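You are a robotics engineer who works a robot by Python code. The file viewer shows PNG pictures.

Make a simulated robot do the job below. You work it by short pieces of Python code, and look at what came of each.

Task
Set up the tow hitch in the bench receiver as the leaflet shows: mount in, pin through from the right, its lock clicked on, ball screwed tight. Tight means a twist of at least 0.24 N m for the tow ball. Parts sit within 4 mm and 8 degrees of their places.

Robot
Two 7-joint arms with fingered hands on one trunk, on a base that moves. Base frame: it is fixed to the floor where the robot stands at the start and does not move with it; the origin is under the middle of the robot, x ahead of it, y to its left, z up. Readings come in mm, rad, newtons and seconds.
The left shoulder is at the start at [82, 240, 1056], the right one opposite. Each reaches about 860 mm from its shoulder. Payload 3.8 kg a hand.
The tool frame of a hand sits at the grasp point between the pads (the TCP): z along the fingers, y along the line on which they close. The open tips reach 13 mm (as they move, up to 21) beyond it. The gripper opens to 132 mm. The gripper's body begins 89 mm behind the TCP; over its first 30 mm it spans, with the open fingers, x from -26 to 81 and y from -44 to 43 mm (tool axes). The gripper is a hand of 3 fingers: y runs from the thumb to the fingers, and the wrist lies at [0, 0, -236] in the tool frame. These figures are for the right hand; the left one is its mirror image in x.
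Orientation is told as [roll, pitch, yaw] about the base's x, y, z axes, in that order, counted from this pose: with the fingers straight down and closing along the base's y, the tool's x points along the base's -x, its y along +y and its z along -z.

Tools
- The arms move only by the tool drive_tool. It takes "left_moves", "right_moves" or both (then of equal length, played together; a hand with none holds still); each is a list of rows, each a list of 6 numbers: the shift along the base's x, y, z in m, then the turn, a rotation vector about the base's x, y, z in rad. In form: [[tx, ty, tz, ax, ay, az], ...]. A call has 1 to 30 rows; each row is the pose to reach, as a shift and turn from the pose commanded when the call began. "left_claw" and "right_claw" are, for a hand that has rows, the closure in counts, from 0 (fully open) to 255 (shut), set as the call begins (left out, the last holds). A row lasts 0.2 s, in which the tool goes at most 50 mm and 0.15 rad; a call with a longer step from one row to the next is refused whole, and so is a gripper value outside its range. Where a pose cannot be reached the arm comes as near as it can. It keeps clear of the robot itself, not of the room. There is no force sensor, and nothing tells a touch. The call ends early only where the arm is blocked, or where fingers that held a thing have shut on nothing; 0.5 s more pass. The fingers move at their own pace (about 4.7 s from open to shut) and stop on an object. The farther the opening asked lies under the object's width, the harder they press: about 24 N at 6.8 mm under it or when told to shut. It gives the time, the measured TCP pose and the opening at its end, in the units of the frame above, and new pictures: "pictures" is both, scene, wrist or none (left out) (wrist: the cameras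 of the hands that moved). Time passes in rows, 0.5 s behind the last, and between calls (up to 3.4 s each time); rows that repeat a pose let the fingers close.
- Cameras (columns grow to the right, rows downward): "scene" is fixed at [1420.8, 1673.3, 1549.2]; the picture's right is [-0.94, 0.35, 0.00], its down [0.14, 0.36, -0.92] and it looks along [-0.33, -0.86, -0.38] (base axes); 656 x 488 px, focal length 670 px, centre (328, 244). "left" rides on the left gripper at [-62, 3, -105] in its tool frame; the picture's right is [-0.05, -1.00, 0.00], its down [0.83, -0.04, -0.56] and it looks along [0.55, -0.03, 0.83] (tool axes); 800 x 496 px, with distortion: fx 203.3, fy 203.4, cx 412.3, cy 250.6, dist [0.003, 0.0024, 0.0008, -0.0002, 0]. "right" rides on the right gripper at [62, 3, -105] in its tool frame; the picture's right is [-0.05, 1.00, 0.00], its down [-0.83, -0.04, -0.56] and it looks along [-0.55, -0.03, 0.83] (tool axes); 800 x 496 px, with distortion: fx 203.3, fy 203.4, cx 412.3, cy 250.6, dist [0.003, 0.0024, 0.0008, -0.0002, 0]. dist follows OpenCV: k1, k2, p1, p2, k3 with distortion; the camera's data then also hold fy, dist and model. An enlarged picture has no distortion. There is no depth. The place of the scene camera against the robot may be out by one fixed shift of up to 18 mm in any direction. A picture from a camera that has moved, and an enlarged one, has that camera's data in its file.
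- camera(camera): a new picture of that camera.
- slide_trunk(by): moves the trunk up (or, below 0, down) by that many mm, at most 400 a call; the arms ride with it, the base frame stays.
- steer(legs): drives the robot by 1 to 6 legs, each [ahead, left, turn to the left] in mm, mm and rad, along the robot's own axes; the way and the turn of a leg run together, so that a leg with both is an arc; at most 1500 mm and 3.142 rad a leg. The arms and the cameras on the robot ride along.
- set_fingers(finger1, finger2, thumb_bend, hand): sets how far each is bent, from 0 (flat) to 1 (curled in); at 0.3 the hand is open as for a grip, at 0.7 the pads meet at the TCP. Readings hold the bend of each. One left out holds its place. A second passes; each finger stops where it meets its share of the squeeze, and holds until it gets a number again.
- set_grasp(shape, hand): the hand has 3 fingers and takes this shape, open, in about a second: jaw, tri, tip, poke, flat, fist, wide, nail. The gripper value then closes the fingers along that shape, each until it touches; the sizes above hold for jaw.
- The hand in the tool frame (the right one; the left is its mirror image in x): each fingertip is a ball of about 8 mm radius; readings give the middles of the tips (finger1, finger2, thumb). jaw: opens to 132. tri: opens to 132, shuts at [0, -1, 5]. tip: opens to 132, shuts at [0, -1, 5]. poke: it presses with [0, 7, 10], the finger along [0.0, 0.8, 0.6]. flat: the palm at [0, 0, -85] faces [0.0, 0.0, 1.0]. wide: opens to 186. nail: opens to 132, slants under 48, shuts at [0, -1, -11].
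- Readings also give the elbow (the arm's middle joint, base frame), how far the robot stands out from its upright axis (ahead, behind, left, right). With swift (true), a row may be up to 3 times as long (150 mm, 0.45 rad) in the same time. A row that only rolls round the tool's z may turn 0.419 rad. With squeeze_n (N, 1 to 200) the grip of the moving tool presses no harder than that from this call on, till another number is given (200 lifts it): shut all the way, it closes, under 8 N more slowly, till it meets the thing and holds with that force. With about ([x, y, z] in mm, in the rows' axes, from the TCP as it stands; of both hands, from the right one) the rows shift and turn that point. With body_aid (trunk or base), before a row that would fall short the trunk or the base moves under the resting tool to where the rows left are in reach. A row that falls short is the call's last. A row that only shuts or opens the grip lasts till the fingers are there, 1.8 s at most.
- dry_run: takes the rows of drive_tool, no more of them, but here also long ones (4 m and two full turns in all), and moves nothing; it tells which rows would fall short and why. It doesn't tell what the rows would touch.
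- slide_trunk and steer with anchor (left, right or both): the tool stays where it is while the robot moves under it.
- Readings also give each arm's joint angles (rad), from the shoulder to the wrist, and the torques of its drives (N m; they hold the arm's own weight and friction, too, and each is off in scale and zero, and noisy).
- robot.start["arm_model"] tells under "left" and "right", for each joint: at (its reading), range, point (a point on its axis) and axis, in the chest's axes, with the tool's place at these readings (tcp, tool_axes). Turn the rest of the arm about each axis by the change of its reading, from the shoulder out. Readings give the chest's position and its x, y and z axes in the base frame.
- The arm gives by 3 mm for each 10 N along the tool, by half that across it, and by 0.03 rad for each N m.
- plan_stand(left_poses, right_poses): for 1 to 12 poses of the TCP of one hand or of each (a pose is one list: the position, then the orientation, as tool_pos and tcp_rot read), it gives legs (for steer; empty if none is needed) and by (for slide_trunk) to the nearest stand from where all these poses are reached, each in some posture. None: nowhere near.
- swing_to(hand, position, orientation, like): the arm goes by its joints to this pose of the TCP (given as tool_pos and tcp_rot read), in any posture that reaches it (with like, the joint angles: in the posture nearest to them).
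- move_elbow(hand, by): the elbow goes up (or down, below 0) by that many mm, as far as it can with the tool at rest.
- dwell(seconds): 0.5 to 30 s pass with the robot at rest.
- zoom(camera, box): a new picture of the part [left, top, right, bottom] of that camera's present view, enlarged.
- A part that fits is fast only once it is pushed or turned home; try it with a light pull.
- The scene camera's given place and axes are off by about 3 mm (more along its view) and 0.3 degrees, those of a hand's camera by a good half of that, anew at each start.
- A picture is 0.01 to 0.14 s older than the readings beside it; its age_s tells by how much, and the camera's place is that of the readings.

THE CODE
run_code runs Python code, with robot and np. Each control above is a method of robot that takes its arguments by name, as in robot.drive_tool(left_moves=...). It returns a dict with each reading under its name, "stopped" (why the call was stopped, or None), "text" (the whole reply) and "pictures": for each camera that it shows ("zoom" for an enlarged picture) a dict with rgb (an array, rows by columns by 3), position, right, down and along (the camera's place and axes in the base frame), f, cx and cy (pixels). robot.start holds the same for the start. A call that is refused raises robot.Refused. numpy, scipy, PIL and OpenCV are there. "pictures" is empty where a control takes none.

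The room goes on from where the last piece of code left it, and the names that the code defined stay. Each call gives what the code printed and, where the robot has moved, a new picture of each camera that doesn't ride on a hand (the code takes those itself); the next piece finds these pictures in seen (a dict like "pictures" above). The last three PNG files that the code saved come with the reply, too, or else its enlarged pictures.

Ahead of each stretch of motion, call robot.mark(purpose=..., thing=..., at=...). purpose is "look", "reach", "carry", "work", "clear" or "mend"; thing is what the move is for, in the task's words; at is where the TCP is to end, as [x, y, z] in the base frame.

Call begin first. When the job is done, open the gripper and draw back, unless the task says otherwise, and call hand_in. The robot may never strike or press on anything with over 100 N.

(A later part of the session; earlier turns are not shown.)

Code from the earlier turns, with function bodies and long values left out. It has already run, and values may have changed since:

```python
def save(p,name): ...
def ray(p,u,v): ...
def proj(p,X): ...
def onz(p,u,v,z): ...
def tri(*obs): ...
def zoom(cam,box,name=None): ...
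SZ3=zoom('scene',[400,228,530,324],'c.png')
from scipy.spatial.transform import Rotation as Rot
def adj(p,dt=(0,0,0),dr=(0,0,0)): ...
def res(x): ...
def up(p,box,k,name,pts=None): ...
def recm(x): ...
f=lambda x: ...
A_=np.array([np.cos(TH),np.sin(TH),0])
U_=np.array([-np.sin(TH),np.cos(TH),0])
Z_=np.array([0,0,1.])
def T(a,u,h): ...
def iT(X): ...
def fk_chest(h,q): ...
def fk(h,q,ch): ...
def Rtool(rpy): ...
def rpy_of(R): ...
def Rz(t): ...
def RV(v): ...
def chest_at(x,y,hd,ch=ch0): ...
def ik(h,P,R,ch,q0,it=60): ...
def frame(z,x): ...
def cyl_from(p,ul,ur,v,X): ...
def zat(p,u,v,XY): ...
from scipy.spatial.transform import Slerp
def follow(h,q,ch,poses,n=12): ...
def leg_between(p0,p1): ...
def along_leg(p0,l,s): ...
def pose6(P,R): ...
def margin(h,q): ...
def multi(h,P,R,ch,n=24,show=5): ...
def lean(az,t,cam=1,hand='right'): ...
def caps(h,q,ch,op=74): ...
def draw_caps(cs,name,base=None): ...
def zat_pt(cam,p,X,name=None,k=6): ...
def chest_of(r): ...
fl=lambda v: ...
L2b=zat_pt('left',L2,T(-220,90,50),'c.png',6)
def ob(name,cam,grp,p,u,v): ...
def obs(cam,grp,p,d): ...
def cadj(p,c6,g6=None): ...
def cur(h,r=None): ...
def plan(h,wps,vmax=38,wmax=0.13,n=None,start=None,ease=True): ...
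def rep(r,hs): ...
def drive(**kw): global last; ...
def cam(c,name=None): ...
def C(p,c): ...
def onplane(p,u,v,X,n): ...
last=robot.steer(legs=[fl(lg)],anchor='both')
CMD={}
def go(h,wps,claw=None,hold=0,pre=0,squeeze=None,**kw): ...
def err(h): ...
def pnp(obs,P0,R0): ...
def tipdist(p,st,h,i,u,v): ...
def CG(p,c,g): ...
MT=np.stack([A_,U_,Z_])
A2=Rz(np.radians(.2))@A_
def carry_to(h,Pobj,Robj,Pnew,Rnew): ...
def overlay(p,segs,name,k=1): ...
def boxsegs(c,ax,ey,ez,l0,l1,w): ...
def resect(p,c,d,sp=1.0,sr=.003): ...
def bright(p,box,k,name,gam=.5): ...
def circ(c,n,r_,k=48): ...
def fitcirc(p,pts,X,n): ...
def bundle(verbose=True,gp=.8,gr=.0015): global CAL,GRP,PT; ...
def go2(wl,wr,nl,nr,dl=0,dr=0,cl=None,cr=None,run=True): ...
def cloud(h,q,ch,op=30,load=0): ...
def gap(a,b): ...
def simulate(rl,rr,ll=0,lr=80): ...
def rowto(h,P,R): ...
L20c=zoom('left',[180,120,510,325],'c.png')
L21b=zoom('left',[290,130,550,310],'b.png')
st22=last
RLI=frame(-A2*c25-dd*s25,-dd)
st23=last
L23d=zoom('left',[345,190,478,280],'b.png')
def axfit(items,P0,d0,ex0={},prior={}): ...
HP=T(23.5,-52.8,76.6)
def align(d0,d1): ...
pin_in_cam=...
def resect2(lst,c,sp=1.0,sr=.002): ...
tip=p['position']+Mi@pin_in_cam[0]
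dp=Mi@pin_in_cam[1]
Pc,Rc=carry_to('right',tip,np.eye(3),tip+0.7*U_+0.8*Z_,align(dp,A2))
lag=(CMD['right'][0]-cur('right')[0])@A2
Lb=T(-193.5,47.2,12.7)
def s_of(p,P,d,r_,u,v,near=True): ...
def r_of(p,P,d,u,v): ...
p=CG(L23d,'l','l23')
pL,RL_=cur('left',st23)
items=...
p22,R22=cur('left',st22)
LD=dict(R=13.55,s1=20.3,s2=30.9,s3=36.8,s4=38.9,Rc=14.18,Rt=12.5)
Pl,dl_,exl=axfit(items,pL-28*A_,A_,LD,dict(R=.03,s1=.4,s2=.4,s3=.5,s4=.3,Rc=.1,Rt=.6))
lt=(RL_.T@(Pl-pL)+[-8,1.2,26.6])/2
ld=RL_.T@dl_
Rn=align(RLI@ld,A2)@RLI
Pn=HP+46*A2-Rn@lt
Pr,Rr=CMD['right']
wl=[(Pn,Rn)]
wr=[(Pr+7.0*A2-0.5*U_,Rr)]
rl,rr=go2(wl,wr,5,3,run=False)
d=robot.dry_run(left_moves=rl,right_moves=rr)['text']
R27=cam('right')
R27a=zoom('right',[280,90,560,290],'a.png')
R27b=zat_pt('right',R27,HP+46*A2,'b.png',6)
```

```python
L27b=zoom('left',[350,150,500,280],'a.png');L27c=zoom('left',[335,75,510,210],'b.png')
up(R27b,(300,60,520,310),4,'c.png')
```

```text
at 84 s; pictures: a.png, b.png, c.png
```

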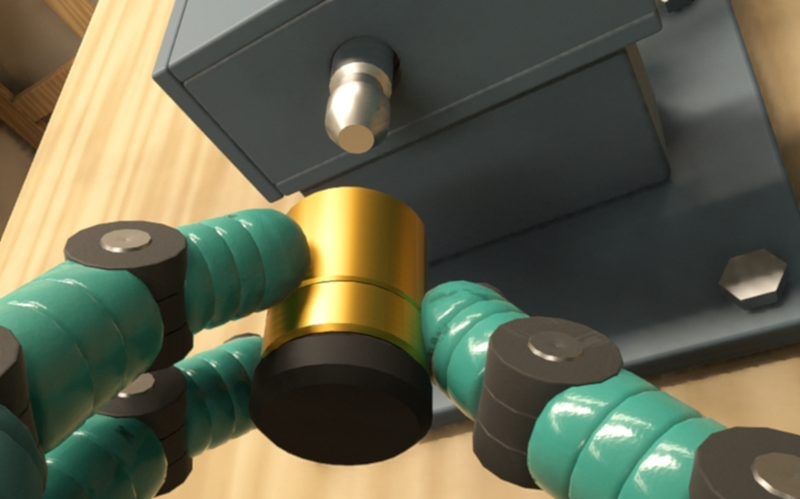

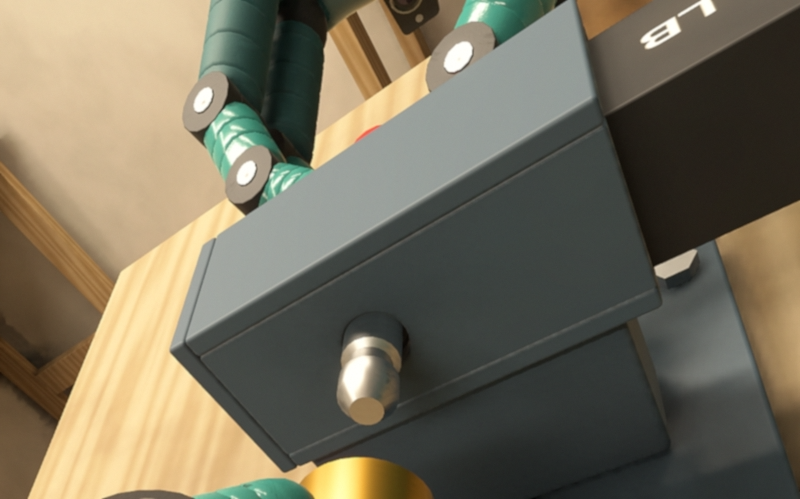

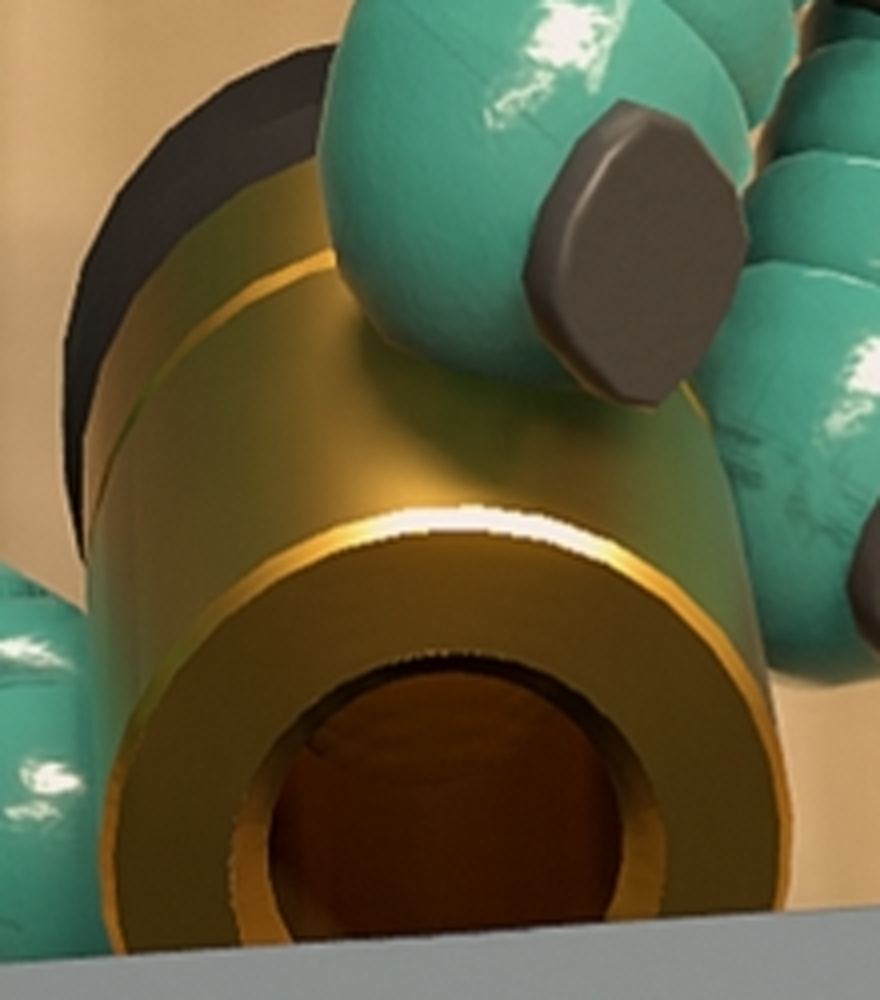

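```python
gl=resect2([(L27c,dict(t_pb_top=(169,350),t_mb_top=(203,244),t_pb_bot=(283,472),t_pf_bot=(662,305),t_pf_top=(598,99),b_mf=(677,264))),(L27b,dict(b_pf=(753,273)))],'l',.7,.0015)
gr=resect2([(R27a,dict(t_pf_top=(185,168),t_mf_top=(153,267),t_mb_top=(561,240),t_mf_bot=(207,377))),(R27b,dict(t_pb_top=(763,270)))],'r',.7,.0015)
AJ=lambda p,c,g:adj(C(p,c),g[:3],g[3:])
pl=AJ(L27b,'l',gl);pr=AJ(R27b,'r',gr);U4=lambda pts:[((u+.5)/4-.5+300,(v+.5)/4-.5+60) for u,v in pts]
items=[('circ',pl,(0.5,'R'),[(352,186.5),(305,198),(400,201),(421,222)]),('sil',pl,'R',[(426,245),(425,285),(267,315),(263,342)]),('circ',pl,('s1','R'),[(345,280)]),('circ',pl,('s2','Rc'),[(342,331)]),
('circ',pl,('s3','Rc'),[(250,402),(432,408)]),('circ',pl,('s4','Rt'),[(343,464.5)]),
('circ',pr,(0.6,'R'),U4([(455,505),(100,850),(795,820),(200,615),(700,605)])),('circ',pr,(0,'rb'),U4([(450,650),(230,860),(668,850)])),('sil',pr,'R',U4([(88,600),(745,570)])),('circ',pr,('s3','Rc'),U4([(330,45),(170,128),(70,320)]))]
Pl,dl_,exl=axfit(items,HP+45*A2,A_,dict(LD,rb=8.5),dict(R=.2,s1=.5,s2=.5,s3=.5,s4=.4,Rc=.2,Rt=.6))
print('lock face',iT(Pl),MT@dl_)
print('pin tip',iT(onplane(pl,356,139,T(46.5,0,0),A_)),iT(onplane(pl,356,139,T(45.5,0,0),A_)))
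M=np.stack([pr[k] for k in('right','down','along')]);Mi=np.linalg.inv(M);tip=pr['position']+Mi@pin_in_cam[0];dp=Mi@pin_in_cam[1];print('pin tip by right',iT(tip),MT@dp)
overlay(pl,[circ(Pl+s_*dl_,dl_,r_) for s_,r_ in[(.5,exl['R']),(exl['s3'],exl['Rc'])]]+[circ(HP,A2,7.3),circ(HP+23*A2,A2,3.3)],'a.png')
```

```text
resect [-0.67  0.91  1.47] [-0.3  1.8  1.1] res [ 0.4  0.7 -0.  -0.2  1.1  1.1 -0.8  1.4  1.  -2.2 -2.1 -0.9 -0.1  0.1]
resect [0.33 0.58 0.29] [-0.1 -1.1  1. ] res [-1.4 -0.3 -0.6  1.   0.8  0.2  2.3 -1.4 -0.6 -0.1]
res [ 0.4 -0.5 -0.3 -0.4 -1.1 -2.2  0.1  0.3 -0.4 -0.2 -0.4  0.1 -0.3  0.4 -1.4 -0.9 -0.3  0.4  0.7 -0.7 -0.   0.8 -0.1  0.3 -0.6  0.2 -1.2  0.9  0.5  0.2 -0.6
 -0.4 -0.5]
{'R': 13.31, 's1': 20.77, 's2': 31.13, 's3': 36.91, 's4': 38.67, 'Rc': 14.11, 'Rt': 12.23, 'rb': 8.44} sd [0.126 0.072 0.093 0.003 0.007]
lock face [ 70.08  -53.62   75.034] [0.999 0.03  0.011]
pin tip [ 46.5   -52.781  78.171] [ 45.5   -53.286  77.487]
pin tip by right [ 46.947 -52.689  77.07 ] [ 1.     0.008 -0.001]
at 84 s; pictures: a.png
```

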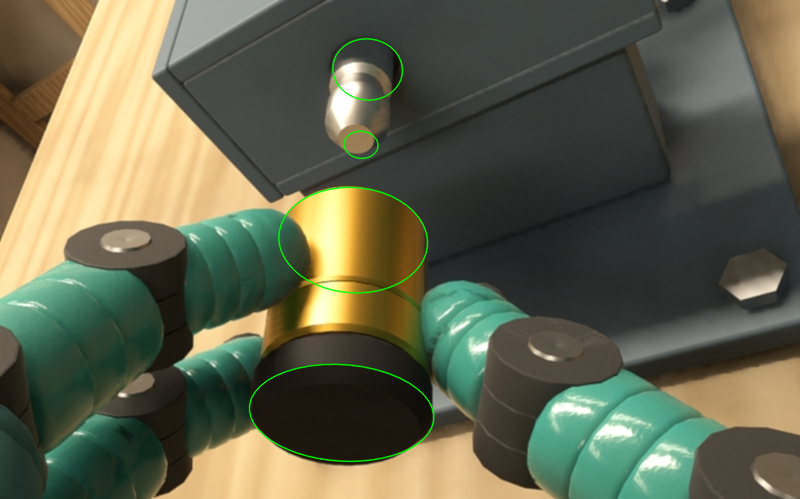

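```python
dg=A2+.006*U_+.003*Z_;dg/=np.linalg.norm(dg)
Pc,Rc=carry_to('left',Pl,np.eye(3),T(50,-53.0,77.3),align(dl_,dg))
M=np.stack([pl[k] for k in('right','down','along')]);lock_in_cam=(M@(Pl-pl['position']),M@dl_)
face_off=iT(Pl)[0]-iT(cur('left')[0])[0]
robot.mark(purpose='work',thing='lock',at=fl(Pc-26*A2))
go('left',[(Pc,Rc),(Pc-7*A2,Rc),(Pc-15*A2,Rc)],vmax=6,wmax=.02);rep(last,['right']);err('right')
print('face',iT(cur('left')[0])[0]+face_off);st28=last
L28=cam('left');L28b=zoom('left',[350,150,500,280],'a.png')
R28=cam('right');R28a=zoom('right',[280,90,560,290],'b.png')
```

```text
t 86.1 stopped None
left [943.4 358.2 897.6] T [ 60.1 -47.7  80.6] [1.081, -0.866, 2.559] w 17.3 [0.65, 0.64, 0.65] [[-11.7, 15.7, 5.1], [11.9, 17.1, 5.0], [0.4, -16.6, 3.4]]
   q [1.899, 0.892, -1.609, 1.166, -0.014, 0.99, 2.307] tau [19.25, 3.9, 6.44, 0.55, 1.01, 0.57, -0.03] elbow [321. 294. 246.]
   ["left joints allow a turn about the tool's z of: [5.76, -1.047]", 'robot x, y, heading: [552.7, 808.5, -0.822]', 'chest position: [581.0, 778.0, 1063.6]']
   measured-commanded (a,u,h): [-1.5 -0.1 -0.5] mrad [1.  3.2 0.8]
t 86.1 stopped None
right [850.2 323.5 894.7] T [-39.4 -49.4  77.7] [0.001, 1.196, -2.825] w 14.2 [0.65, 0.67, 0.66] [[12.1, 15.7, 5.5], [-12.3, 12.8, 4.0], [-0.2, -14.7, 4.2]]
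   q [1.326, 1.428, -0.997, 1.951, 2.342, -0.332, 0.6] tau [10.45, 7.48, 7.19, 0.79, 0.84, 0.86, 0.08] elbow [-527.   66.  220.]
   ["left joints allow a turn about the tool's z of: [5.76, -1.047]", 'robot x, y, heading: [552.7, 808.5, -0.822]', 'chest position: [581.0, 778.0, 1063.6]']
   measured-commanded (a,u,h): [-2.5  0.2 -0.1] mrad [-1.5  1.6  4.3]
face 35.272400132753525
at 86 s; pictures: scene, a.png, b.png
```

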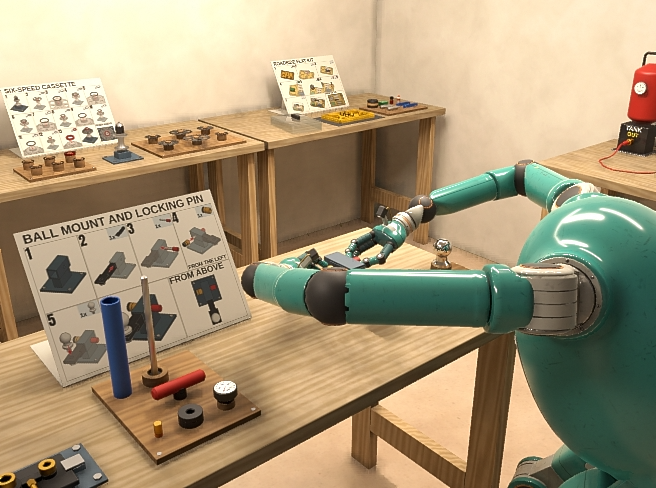

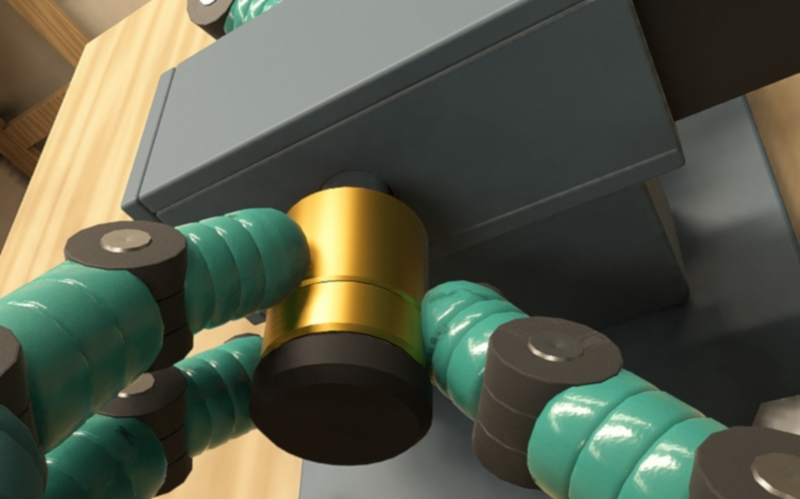

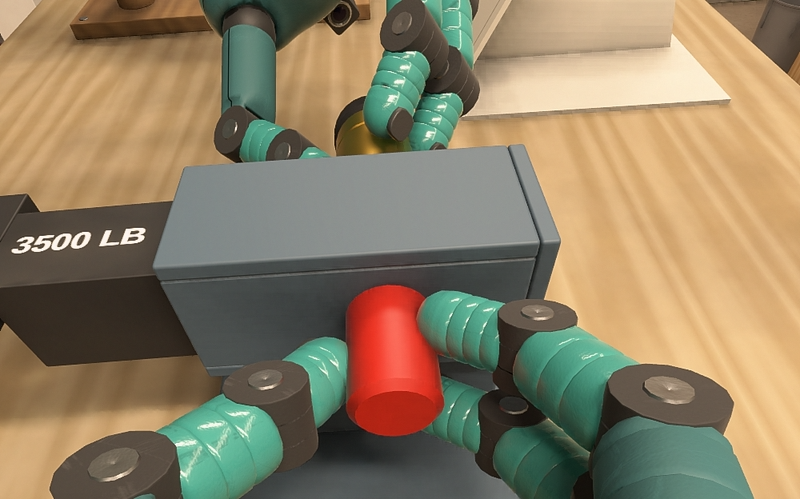

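```python
def wrench(h,st,ref):
    ch=chest_of(st);p,R,pts,axs=fk(h,st[h+'_joint angles'],ch);J=np.concatenate([np.cross(axs,p-pts).T/1000,axs.T])
    dt=np.array(st[h+'_joint torques'])-np.array(ref[h+'_joint torques']);W=1/np.array([.5,.5,.3,.3,.08,.08,.05])
    A=np.vstack([J.T*W[:,None],np.diag([0,0,0,4,4,4.])]);x=np.linalg.lstsq(A,np.r_[dt*W,np.zeros(6)],rcond=None)[0];print('  ',h,'force (a,u,h)',(MT@x[:3]).round(1),'moment',(MT@x[3:]).round(2))
Pl_,Rl_=CMD['left'];Pr,Rr=CMD['right']
go2([(Pl_-17*A2,Rl_)],[(Pr+4.5*A2,Rr)],7,5);st29=last
wrench('left',last,st28);wrench('right',last,st28)
print('face',iT(cur('left')[0])[0]+face_off)
L29=cam('left');L29b=zoom('left',[350,150,500,280],'a.png')
R29=cam('right');R29a=zoom('right',[280,90,560,290],'b.png')
```

```text
t 87.6 stopped None
left [935.3 355.2 897.4] T [ 51.4 -47.8  80.4] [1.074, -0.861, 2.57] w 17.4 [0.65, 0.65, 0.65] [[-11.7, 15.7, 5.1], [11.9, 17.1, 5.0], [0.4, -16.6, 3.4]]
   q [1.904, 0.888, -1.611, 1.194, -0.019, 0.953, 2.316] tau [21.15, -2.43, 7.71, 5.15, 1.51, 1.4, -0.03] elbow [323. 292. 243.]
right [850.4 322.8 893.8] T [-39.4 -50.2  76.8] [0.004, 1.193, -2.823] w 14.5 [0.65, 0.68, 0.66] [[12.1, 15.7, 5.5], [-12.3, 12.8, 4.0], [-0.2, -14.7, 4.2]]
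   q [1.332, 1.428, -1.004, 1.951, 2.335, -0.33, 0.607] tau [12.07, 4.03, 8.43, 2.11, 1.15, 1.41, 0.02] elbow [-532.   69.  221.]
   ["left joints allow a turn about the tool's z of: [5.934, -1.222]", "right joints allow a turn about the tool's z of: [2.793, -4.014]", 'robot x, y, heading: [552.7, 808.5, -0.822]', 'chest position: [581.1, 778.0, 1063.6]']
   measured-commanded (a,u,h): [ 6.8 -0.2 -0.7] mrad [-0.2 -3.5  6.4]
   measured-commanded (a,u,h): [-7.  -0.6 -1. ] mrad [-2.5  4.6  3.5]
   left force (a,u,h) [-11.9   0.4   0.4] moment [ 0.   -0.16  0.11]
   right force (a,u,h) [ 9.5 -0.1  0.1] moment [-0.03 -0.17  0.02]
face 26.635813207726827
at 88 s; pictures: scene, a.png, b.png
```

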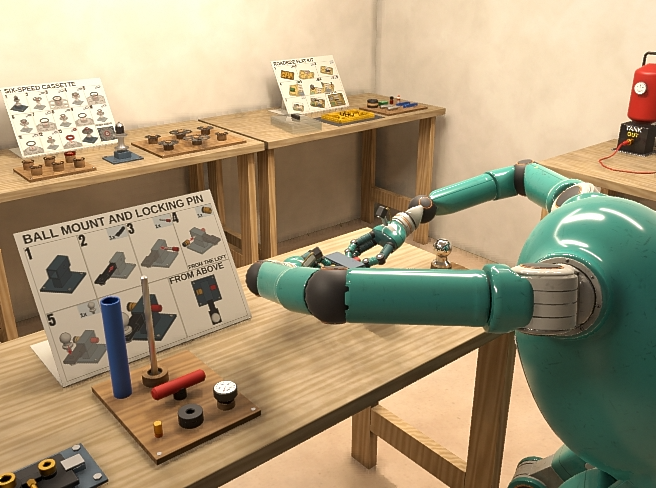

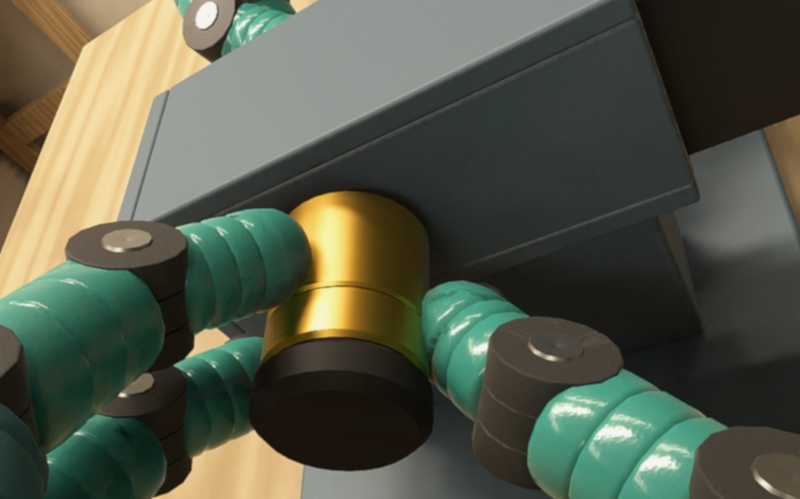

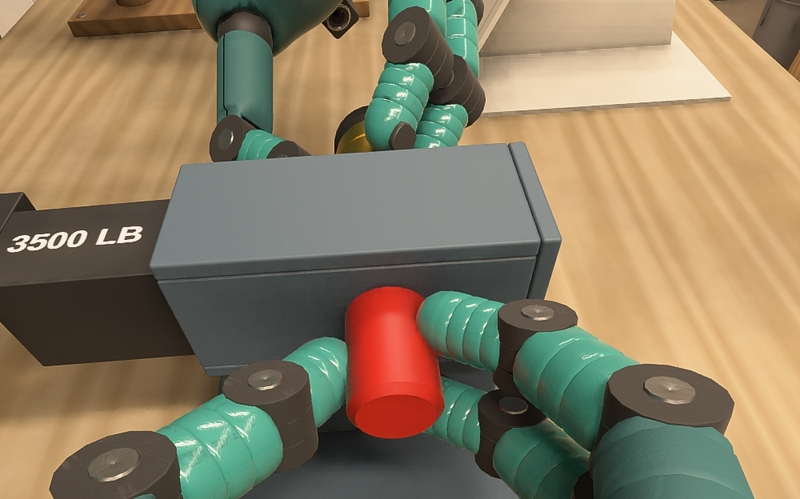

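```python
Pl_,Rl_=CMD['left'];Pr,Rr=CMD['right']
go2([(Pl_-6*A2,Rl_)],[(Pr+6*A2,Rr)],4,4);st30=last
wrench('left',last,st28);wrench('right',last,st28)
print('face',iT(cur('left')[0])[0]+face_off)
L30=cam('left');L30b=zoom('left',[350,150,500,280],'a.png')
R30=cam('right');R30a=zoom('right',[280,90,560,290],'b.png')
LF=zoom('scene',[180,268,240,328],'c.png')
```

```text
t 88.6 stopped None
left [934.5 354.4 897.1] T [ 50.4 -48.3  80.1] [1.072, -0.858, 2.58] w 19.7 [0.66, 0.64, 0.64] [[-12.0, 16.0, 4.2], [12.5, 17.9, 4.8], [0.4, -16.3, 2.8]]
   q [1.906, 0.89, -1.611, 1.201, -0.021, 0.939, 2.318] tau [21.96, -7.77, 9.23, 7.69, 2.05, 1.97, -0.08] elbow [323. 292. 243.]
right [852.5 323.3 893.5] T [-37.3 -50.4  76.5] [0.006, 1.192, -2.826] w 15.3 [0.65, 0.68, 0.66] [[11.4, 17.3, 5.0], [-12.3, 12.8, 4.0], [-0.1, -14.5, 3.2]]
   q [1.339, 1.426, -1.012, 1.953, 2.325, -0.321, 0.62] tau [14.58, 0.09, 9.31, 2.92, 1.22, 2.27, 0.01] elbow [-532.   69.  221.]
   ["left joints allow a turn about the tool's z of: [5.934, -1.222]", "right joints allow a turn about the tool's z of: [2.793, -4.014]", 'robot x, y, heading: [552.6, 808.5, -0.822]', 'chest position: [580.5, 777.4, 1063.8]']
   measured-commanded (a,u,h): [11.8 -0.7 -1. ] mrad [-1.7 -6.4 14.9]
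   measured-commanded (a,u,h): [-10.9  -0.8  -1.3] mrad [-3.2  5.6 -1.3]
   left force (a,u,h) [-20.3  -0.8   0.6] moment [-0.03 -0.05 -0.02]
   right force (a,u,h) [23.  -2.1 -1.3] moment [-0.07 -0.1  -0.03]
face 25.615506175861817
at 89 s; pictures: scene, a.png, b.png, c.png
```

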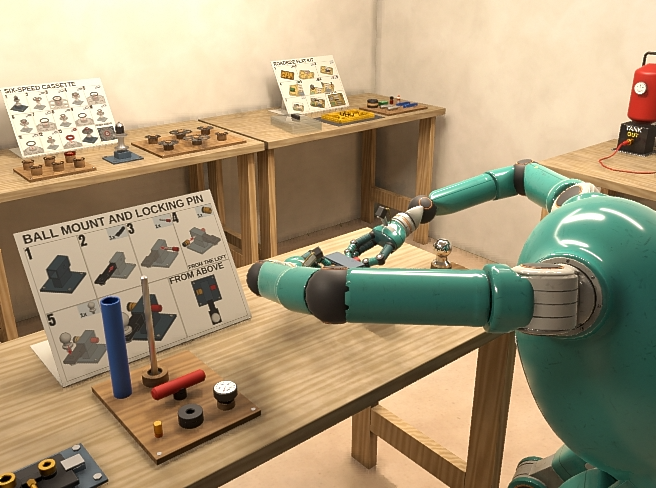

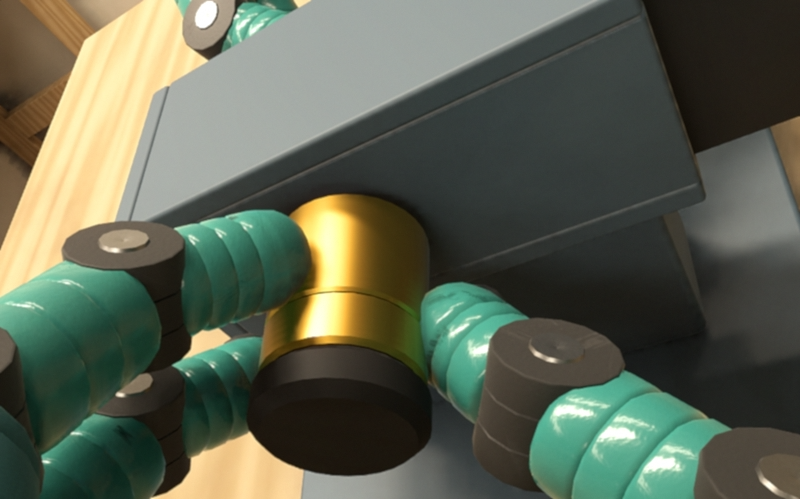

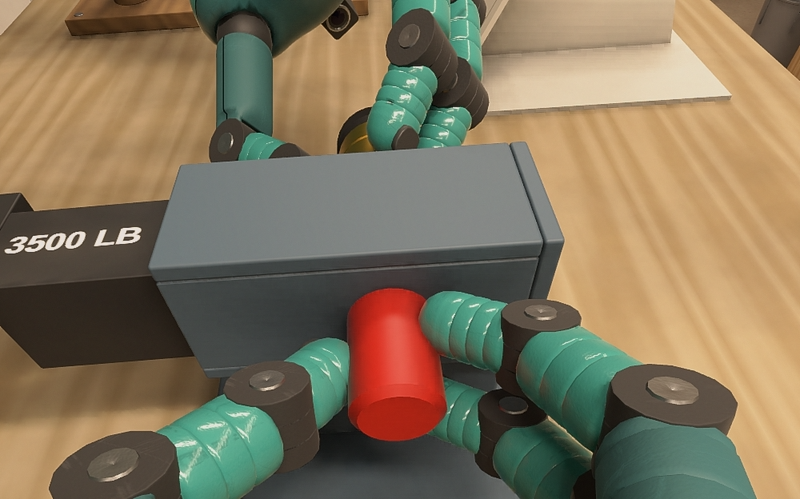

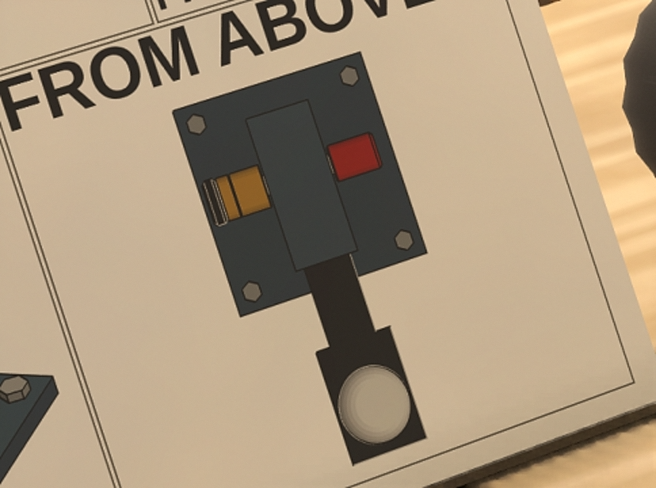

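```python
Pl_,Rl_=CMD['left'];Pr,Rr=CMD['right']
robot.mark(purpose='work',thing='lock',at=fl(Pl_+20*A2))
go2([(Pl_+20*A2,Rl_)],[(Pr-10*A2,Rr)],6,4);st31=last
wrench('left',last,st28);wrench('right',last,st28)
print('face',iT(cur('left')[0])[0]+face_off)
L31=cam('left');L31b=zoom('left',[350,150,500,280],'a.png')
R31=cam('right');R31a=zoom('right',[280,90,560,290],'b.png')
```

```text
t 90.0 stopped None
left [935.9 356.3 898. ] T [ 52.4 -47.   81. ] [1.082, -0.865, 2.551] w 19.4 [0.65, 0.64, 0.64] [[-12.0, 16.0, 4.8], [12.5, 17.9, 4.8], [0.4, -16.3, 2.8]]
   q [1.899, 0.883, -1.606, 1.175, -0.019, 0.979, 2.311] tau [18.37, 8.0, 6.06, -1.16, 0.73, 0.49, -0.13] elbow [323. 290. 244.]
right [850.6 323.6 894.8] T [-38.9 -49.5  77.8] [-0.002, 1.201, -2.831] w 14.6 [0.65, 0.67, 0.66] [[11.4, 17.3, 5.0], [-12.1, 13.1, 5.4], [-0.1, -14.5, 3.2]]
   q [1.316, 1.422, -0.986, 1.955, 2.339, -0.326, 0.602] tau [10.84, 8.23, 7.11, -0.24, 0.66, 0.99, 0.09] elbow [-530.   70.  222.]
   ["left joints allow a turn about the tool's z of: [5.76, -1.047]", "right joints allow a turn about the tool's z of: [2.793, -4.014]", 'robot x, y, heading: [552.6, 808.4, -0.822]', 'chest position: [579.6, 777.9, 1065.1]']
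   measured-commanded (a,u,h): [-6.2  0.6 -0.1] mrad [-0.2  3.1 -6.5]
   measured-commanded (a,u,h): [-2.6  0.1  0. ] mrad [-0.5 -3.4  1.1]
   left force (a,u,h) [6.7 2.1 0.8] moment [-0.13  0.02  0.05]
   right force (a,u,h) [-0.6 -1.8 -0.1] moment [0.02 0.18 0.07]
face 27.56712404756749
at 90 s; pictures: scene, a.png, b.png
```

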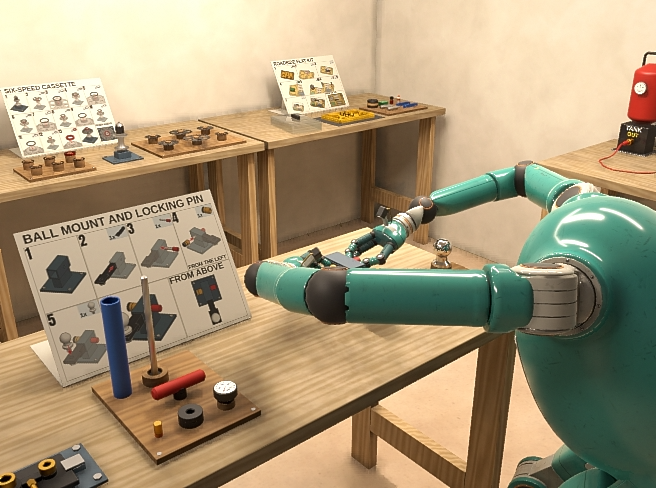

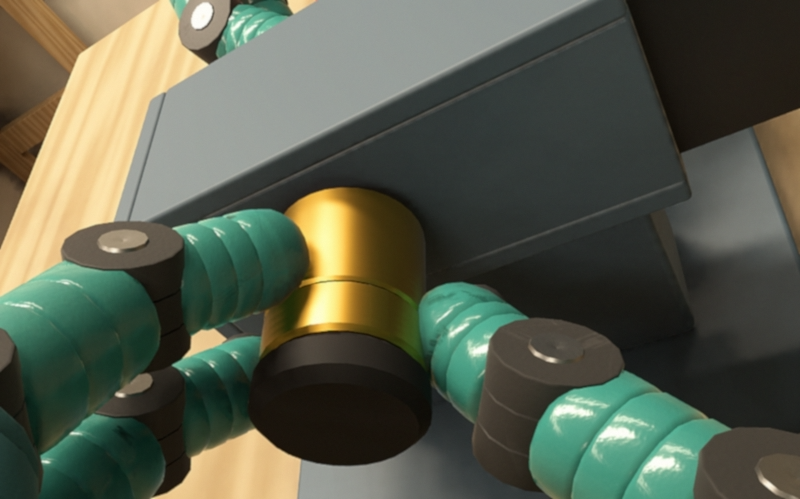

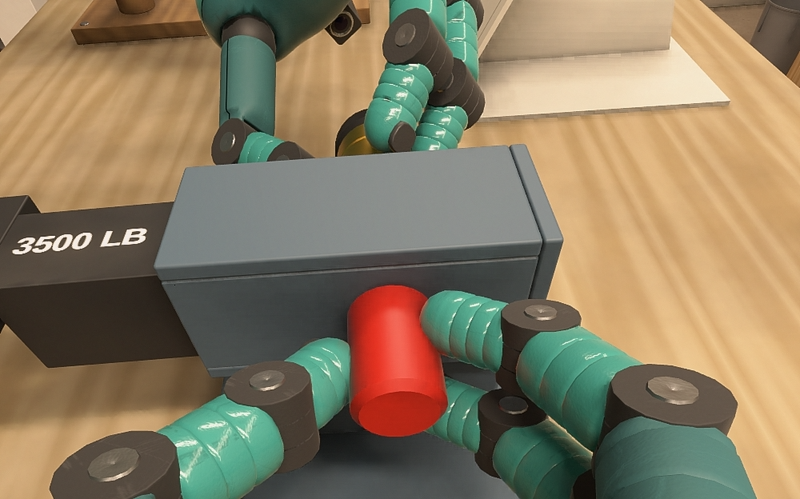

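```python
Pl_,Rl_=CMD['left'];Pr,Rr=CMD['right']
robot.mark(purpose='clear',thing='pin and lock',at=fl(T(165,10,150)))
go2([(Pl_-6.5*A2,Rl_)],[(Pr-2.8*A2,Rr)],2,2)
drive(left_moves=[[0.]*6],right_moves=[[0.]*6],left_claw=172,right_claw=176)
L32=cam('left');L32b=zoom('left',[350,150,500,280],'a.png')
def down(az,n=Z_): return frame(-n,np.cos(np.radians(az))*A_+np.sin(np.radians(az))*U_)
RB=down(120);GB=PT['ball']-RB@[0,1.0,4.0]
sl=Slerp([0,1],Rot.from_matrix([Rr,RB]))
wr=[(CMD['right'][0]-32*A2+14*Z_,Rr),(T(-170,-20,175),sl(.45).as_matrix()),(GB+62*Z_,RB)]
wl=[(CMD['left'][0]+38*A2+12*Z_+6*U_,Rl_),(T(165,10,150),Rl_)]
rl,rr=go2(wl,wr,8,21,run=False);simulate(rl,rr,0,0);print(robot.dry_run(left_moves=rl,right_moves=rr)['text'])
NB=Z_+0.021*U_;NB/=np.linalg.norm(NB);FH=PT['f_h'].copy()
ps=[('a',*wr[1]),('b',*wr[2]),('g',GB,RB),('up',GB+50*Z_,RB),('m',T(-120,70,190),down(190)),('over',FH+90*NB,down(260,NB)),('in',FH+55*NB,down(260,NB)),('t1',FH+55*NB,down(150,NB)),('t2',FH+55*NB,down(40,NB)),('t3',FH+55*NB,down(-55,NB))]
follow('right',last['right_joint angles'],chest_of(last),ps)
print(robot.dry_run(right_moves=[rowto('right',P,R) for _,P,R in ps])['text'])
```

```text
t 90.7 stopped None
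left [934.9 356.2 897.8] T [ 51.4 -46.7  80.8] [1.08, -0.865, 2.557] w 19.4 [0.65, 0.64, 0.64] [[-12.0, 16.0, 4.8], [12.5, 17.9, 4.8], [0.4, -16.3, 2.8]]
   q [1.901, 0.883, -1.606, 1.182, -0.019, 0.967, 2.314] tau [20.14, 5.06, 6.77, 0.9, 1.06, 0.59, -0.05] elbow [322. 289. 244.]
right [850.2 323.3 895. ] T [-39.4 -49.6  78. ] [0.001, 1.201, -2.827] w 14.6 [0.65, 0.67, 0.66] [[11.4, 17.3, 5.0], [-12.1, 13.1, 5.4], [-0.1, -14.5, 3.2]]
   q [1.306, 1.426, -0.976, 1.955, 2.346, -0.33, 0.592] tau [9.7, 10.2, 7.17, 0.0, 0.71, 0.94, 0.07] elbow [-530.   71.  219.]
   ["left joints allow a turn about the tool's z of: [5.934, -1.047]", "right joints allow a turn about the tool's z of: [2.793, -4.014]", 'robot x, y, heading: [552.8, 808.5, -0.822]', 'chest position: [581.3, 778.4, 1063.2]']
   measured-commanded (a,u,h): [-0.7  0.8 -0.3] mrad [ 0.6  2.  -2. ]
   measured-commanded (a,u,h): [-0.3 -0.   0.2] mrad [-1.6 -3.4  2.3]
t 91.9 stopped None
left [935.7 354.7 898.2] T [ 51.7 -48.4  81.2] [1.08, -0.862, 2.556] w 43.2 [0.58, 0.57, 0.57] [[-11.8, 29.5, 5.3], [11.7, 28.4, 5.5], [0.5, -30.5, 4.1]]
   q [1.902, 0.883, -1.606, 1.18, -0.021, 0.972, 2.314] tau [18.5, 3.67, 5.82, 0.75, 0.75, 0.38, -0.04] elbow [321. 291. 242.]
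right [848.5 322.2 895.1] T [-41.4 -50.1  78.1] [0.003, 1.201, -2.827] w 41.8 [0.58, 0.58, 0.57] [[12.4, 28.7, 4.6], [-11.8, 29.5, 4.8], [-0.4, -28.8, 4.3]]
   q [1.306, 1.428, -0.976, 1.955, 2.346, -0.332, 0.592] tau [9.76, 9.37, 6.23, 0.3, 0.66, 0.51, 0.07] elbow [-531.   70.  218.]
   ["left joints allow a turn about the tool's z of: [5.934, -1.047]", "right joints allow a turn about the tool's z of: [2.793, -4.014]", 'robot x, y, heading: [552.7, 808.5, -0.822]', 'chest position: [580.9, 778.5, 1063.2]']
[[ 87. 137. 175. 202. 224. 244. 257. 266. 271. 278. 287. 292. 297. 302. 306. 310. 315. 321. 328. 333. 336.]
 [ 20.  40.  59.  78.  96. 113. 124. 129. 129. 129. 129. 129. 129. 129. 129. 129. 129. 129. 129. 129. 129.]
 [ 17.  48.  61.  67.  66.  63.  61.  61.  62.  62.  60.  55.  50.  47.  44.  42.  41.  39.  37.  35.  34.]]
{'left': array([ 1.961,  1.177, -1.609,  1.251, -0.025,  1.194,  2.361]), 'right': array([ 1.967,  1.64 , -1.053,  2.185,  1.967, -1.712, -0.621])}
every row is in reach
left fingertips at the last pose, as now bent (base frame): [[1021.0, 427.0, 991.0], [1034.0, 418.0, 973.0], [1010.0, 469.0, 948.0]]
right fingertips at the last pose, as now bent (base frame): [[632.0, 364.0, 965.0], [651.0, 349.0, 965.0], [604.0, 313.0, 966.0]]
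a            [ 1.522  1.562 -0.737  1.739  2.357 -1.405 -0.015] err 0.0 worst 0.0 turn 59 elbow [-541.   81.  281.]
b            [ 1.942  1.636 -1.023  2.184  1.965 -1.721 -0.618] err 0.0 worst 0.0 turn 73 elbow [-538.   91.  334.]
g            [ 1.83   1.644 -1.102  2.258  1.837 -1.572 -0.612] err 0.0 worst 0.0 turn 0 elbow [-543.   91.  320.]
up           [ 1.934  1.643 -1.054  2.202  1.944 -1.686 -0.619] err 0.0 worst 0.0 turn 0 elbow [-540.   92.  333.]
m            [ 2.335  1.236 -1.31   2.019  2.036 -1.672 -1.572] err 0.0 worst 0.0 turn 70 elbow [-415.   45.  383.]
over         [ 2.35   0.843 -1.306  1.764  1.945 -1.663 -2.661] err 0.0 worst 0.0 turn 70 elbow [-289.   38.  380.]
in           [ 2.292  0.84  -1.331  1.812  1.887 -1.61  -2.64 ] err 0.0 worst 0.0 turn 0 elbow [-289.   31.  363.]
t1           [ 2.452  0.86  -1.543  1.814  1.993 -1.463 -0.777] err 0.0 worst 0.0 turn 110 elbow [-292.   47.  403.]
t2           [ 2.627  0.846 -1.775  1.813  2.12  -1.311  1.062] err 0.0 worst 0.0 turn 110 elbow [-290.   72.  444.]
t3           [ 2.647  0.842 -1.802  1.813  2.136 -1.294  2.709] err 0.0 worst 0.0 turn 95 elbow [-289.   75.  449.]
right hand would fall short: row 5, 6, 7, 8, 9, 10 (row 5: joint 2, 4 at its end (1 is at the shoulder); short by 60.0 mm and 2.182 rad; another posture of the arm reaches the last pose; with body_aid the robot looks for a place from which the rows are in reach)
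right fingertips at the last pose, as now bent (base frame): [[833.0, 444.0, 958.0], [813.0, 457.0, 958.0], [856.0, 497.0, 958.0]]
at 92 s; pictures: scene, a.png
```

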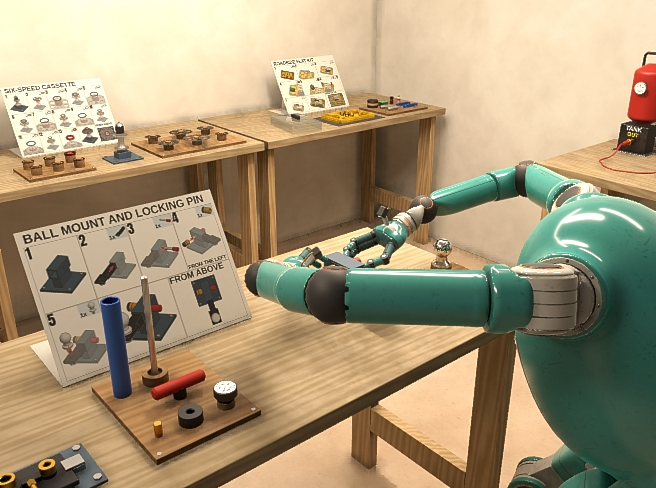

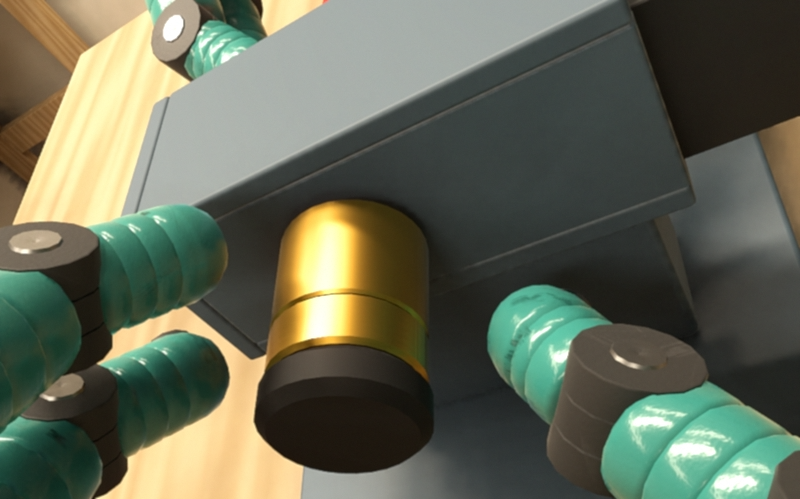

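```python
robot.mark(purpose='reach',thing='tow ball',at=fl(GB))
go2(wl,wr,8,21,cr=122)
R33=cam('right');R33a=zoom('right',[290,80,550,280],'a.png');st33=last
L33=cam('left','b.png');L33a=zoom('left',[330,110,610,300],'c.png')
ps=[('g',GB,RB),('up',GB+50*Z_,RB),('m',T(-120,70,190),down(190)),('over',FH+90*NB,down(262,NB)),('in',FH+55*NB,down(262,NB)),('t1',FH+55*NB,down(150,NB)),('t2',FH+55*NB,down(40,NB)),('t3',FH+55*NB,down(-55,NB))]
print(robot.dry_run(right_moves=[rowto('right',P,R) for _,P,R in ps])['text'])
print(proj(C(R33a,'r'),PT['ball']))
```

```text
t 96.7 stopped None
left [1023.   447.4  966.1] T [164.8  10.  149.1] [1.082, -0.865, 2.557] w 43.8 [0.57, 0.57, 0.57] [[-11.8, 29.5, 5.3], [11.7, 28.4, 5.5], [-0.6, -31.0, 3.6]]
   q [1.969, 1.176, -1.63, 1.251, -0.009, 1.196, 2.347] tau [16.87, 3.68, 5.94, 0.46, 0.85, 0.33, -0.02] elbow [371. 358. 288.]
right [623.4 334.7 970.7] T [-249.6   36.5  153.7] [-0.001, 0.003, -0.705] w 67.7 [0.5, 0.49, 0.49] [[11.9, 42.2, 4.7], [-11.8, 42.0, 5.5], [-0.4, -42.9, 4.2]]
   q [1.646, 1.541, -0.649, 2.171, 1.925, -1.857, -0.567] tau [7.6, 7.16, 5.25, -1.34, 0.58, 0.1, 0.06] elbow [-534.   76.  296.]
   ["left joints allow a turn about the tool's z of: [5.934, -1.047]", "right joints allow a turn about the tool's z of: [3.491, -2.443]", 'robot x, y, heading: [552.7, 808.5, -0.822]', 'chest position: [581.1, 778.4, 1063.3]']
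   measured-commanded (a,u,h): [-0.2  0.  -0.9] mrad [-0.2  3.1 -0.5]
   measured-commanded (a,u,h): [-0.3  0.   0.3] mrad [2.1 2.4 3.6]
every row is in reach
right fingertips at the last pose, as now bent (base frame): [[825.0, 432.0, 958.0], [805.0, 446.0, 958.0], [864.0, 509.0, 958.0]]
[[387.595 306.677]]
at 97 s; pictures: scene, a.png, b.png, c.png
```

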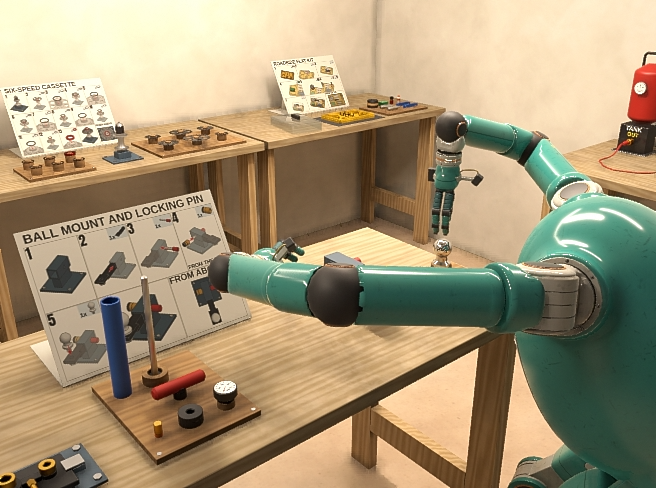

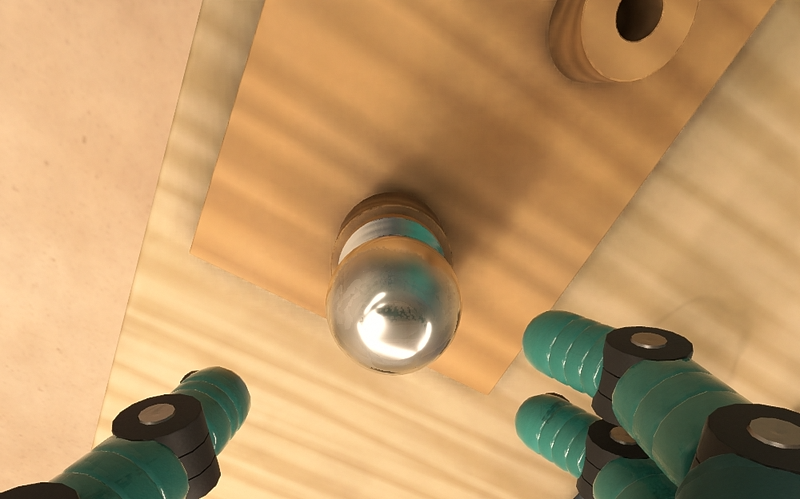

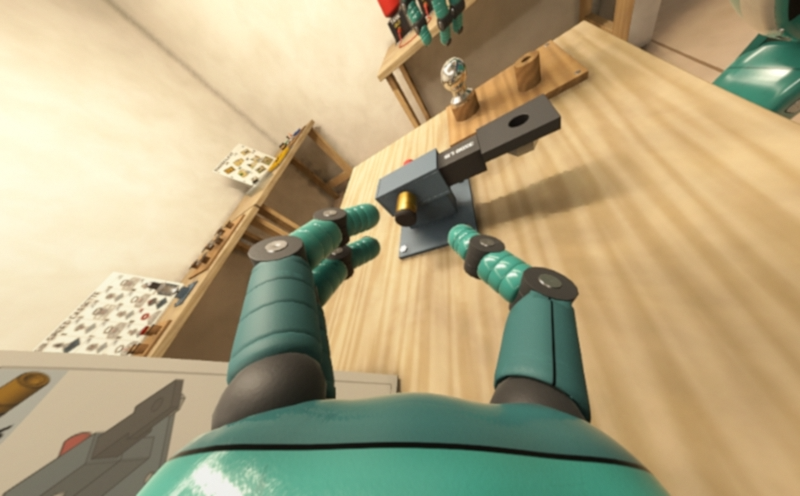

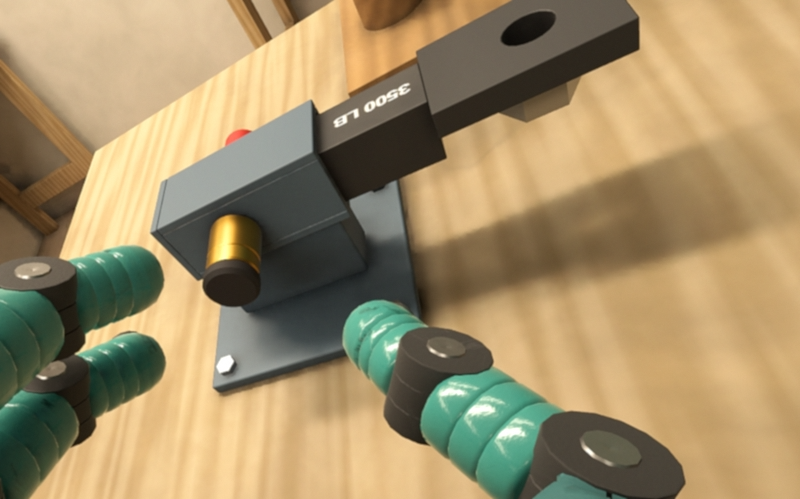

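```python
p=C(R33a,'r');print(proj(p,PT['trayc3']))
Bc,e=tri((p,394.5,305),(CG(L2b,'l','l2'),529,367),(C(SZ3,'s'),214,103),(CG(L20c,'l','l20'),576,408));print(iT(Bc),e,67.5*np.linalg.norm(Bc-p['position'])/p['f'])
B2=onz(p,394.5,305,Bc[2]);print(iT(B2))
Bc=(Bc+B2)/2
GB=Bc-RB@[0,1.2,4.0]
go('right',[(GB,RB)],claw=135,vmax=22)
R34=cam('right');R34a=zoom('right',[290,130,550,310],'a.png');st34=last
L34=cam('left');L34a=zat_pt('left',L34,Bc,'b.png',7)
print(proj(C(R34a,'r'),Bc))
```

```text
[[484.816 394.919]]
[-247.033   37.629   88.277] [1.28, 0.72, 0.85, 1.4] 24.13041430770334
[-246.753   38.916   88.277]
t 98.1 stopped None
right [622.9 336.3 910.9] T [-249.5   38.1   93.9] [0.0, 0.003, -0.705] w 61.0 [0.52, 0.51, 0.51] [[11.7, 37.5, 4.7], [-11.8, 39.8, 5.1], [0.0, -40.1, 4.3]]
   q [1.499, 1.55, -0.689, 2.244, 1.803, -1.723, -0.574] tau [7.47, 8.0, 5.31, -1.13, 0.43, 0.13, 0.05] elbow [-541.   82.  278.]
   ["right joints allow a turn about the tool's z of: [3.491, -2.443]", 'robot x, y, heading: [552.7, 808.5, -0.822]', 'chest position: [580.9, 778.5, 1063.3]']
   measured-commanded (a,u,h): [-1.6  0.5  1.6] mrad [2.6 1.5 3.6]
[[388.593 305.037]]
at 98 s; pictures: scene, a.png, b.png
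```

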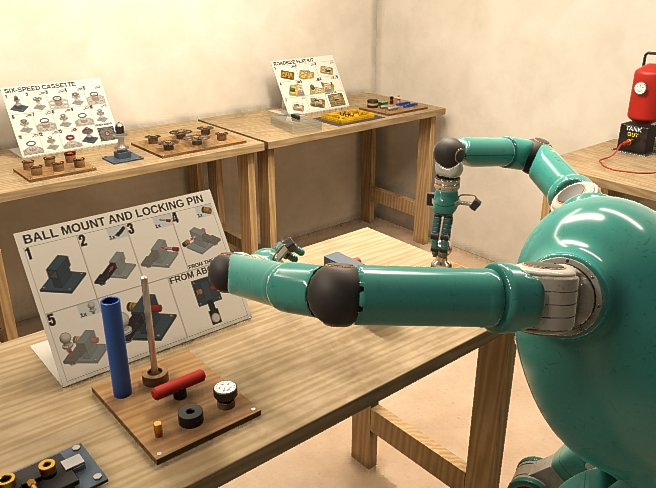

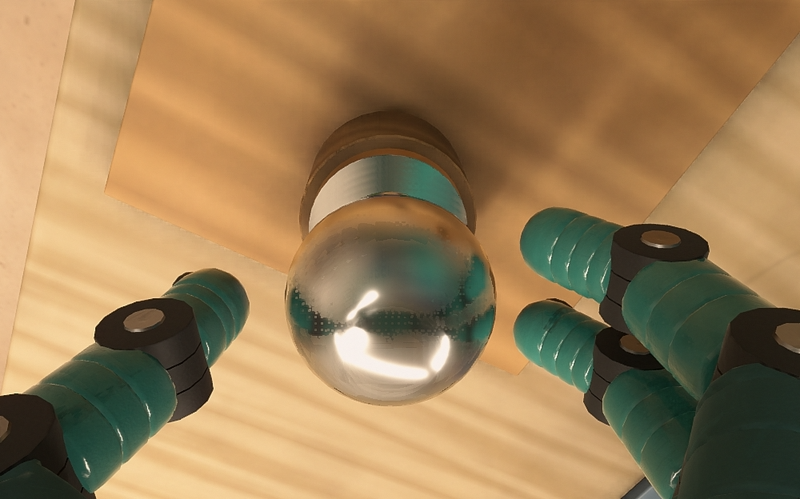

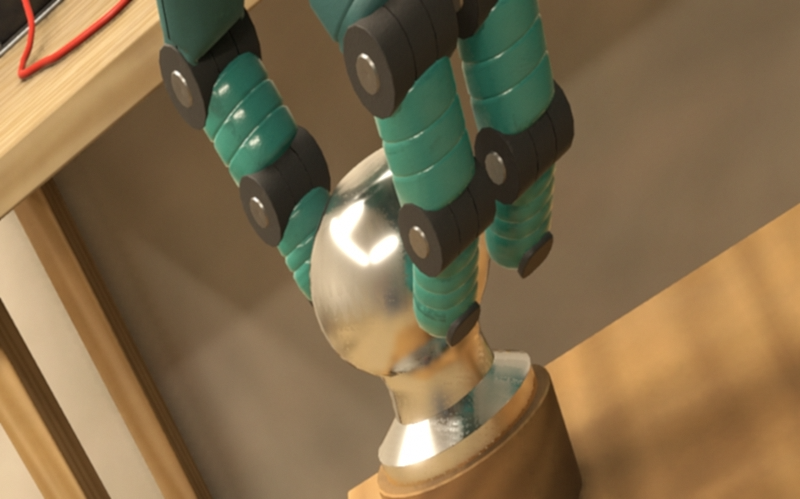

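```python
def sphere(p,u,v,rpx,R_=24.1):
    ds=[ray(p,u+rpx*np.cos(t),v+rpx*np.sin(t))[1] for t in np.linspace(0,2*np.pi,8,endpoint=False)];d=np.mean(ds,0);d/=np.linalg.norm(d);an=np.mean([np.arccos(x@d) for x in ds]);return p['position']+d*R_/np.sin(an)
X=sphere(C(R34a,'r'),390.5,300,105.3);pt,Rt=cur('right');bt=Rt.T@(X-pt);print(iT(X),'in tool',bt)
sh=Rt@(bt-[0,1.5,3.5]);sh[2]=np.clip(sh[2],-3,-1.5);print(sh)
assert np.linalg.norm(sh)<5
GB=CMD['right'][0]+sh
go('right',[(GB,RB)],claw=255,hold=3)
st35=last;R35=cam('right');R35a=zoom('right',[290,130,550,310],'a.png')
if 34<last['right_gripper_width']<49:
    robot.mark(purpose='carry',thing='tow ball',at=fl(FH+55*NB))
    go('right',[(GB+45*Z_,RB)],vmax=16)
st36=last;R36=cam('right');R36a=zoom('right',[290,130,550,310],'b.png')
L36=cam('left');L36a=zat_pt('left',L36,Bc+15*Z_,'c.png',6)
```

```text
[-246.168   37.838   85.008] in tool [-1.962  2.726  8.886]
[ 2.276 -0.327 -3.   ]
t 99.4 stopped None
right [626.3 336.6 906.3] T [-246.2   37.3   89.3] [-0.002, 0.003, -0.705] w 39.9 [0.59, 0.59, 0.57] [[12.4, 27.4, 5.2], [-12.2, 26.2, 5.1], [0.2, -30.3, 4.0]]
   q [1.497, 1.539, -0.695, 2.243, 1.791, -1.721, -0.569] tau [8.23, 8.23, 5.3, -1.41, 0.42, 0.17, 0.0] elbow [-538.   77.  275.]
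   ["right joints allow a turn about the tool's z of: [3.491, -2.443]", 'robot x, y, heading: [552.7, 808.5, -0.822]', 'chest position: [580.9, 778.4, 1063.3]']
   measured-commanded (a,u,h): [-0.3  0.7  0. ] mrad [1.6 3.2 3.6]
t 101.0 stopped None
right [627.  335.5 951.2] T [-245.9   36.   134.2] [0.0, 0.003, -0.705] w 38.2 [0.59, 0.6, 0.58] [[12.3, 26.3, 5.4], [-12.3, 24.9, 5.0], [0.3, -28.1, 3.6]]
   q [1.595, 1.531, -0.649, 2.194, 1.885, -1.824, -0.562] tau [9.59, 8.24, 6.9, -1.96, 0.5, 0.07, 0.06] elbow [-532.   73.  286.]
   ["right joints allow a turn about the tool's z of: [3.491, -2.443]", 'robot x, y, heading: [552.7, 808.5, -0.822]', 'chest position: [581.0, 778.1, 1063.3]']
   measured-commanded (a,u,h): [-0.  -0.6 -0.1] mrad [2.6 1.5 3.6]
at 101 s; pictures: scene, a.png, b.png, c.png
```

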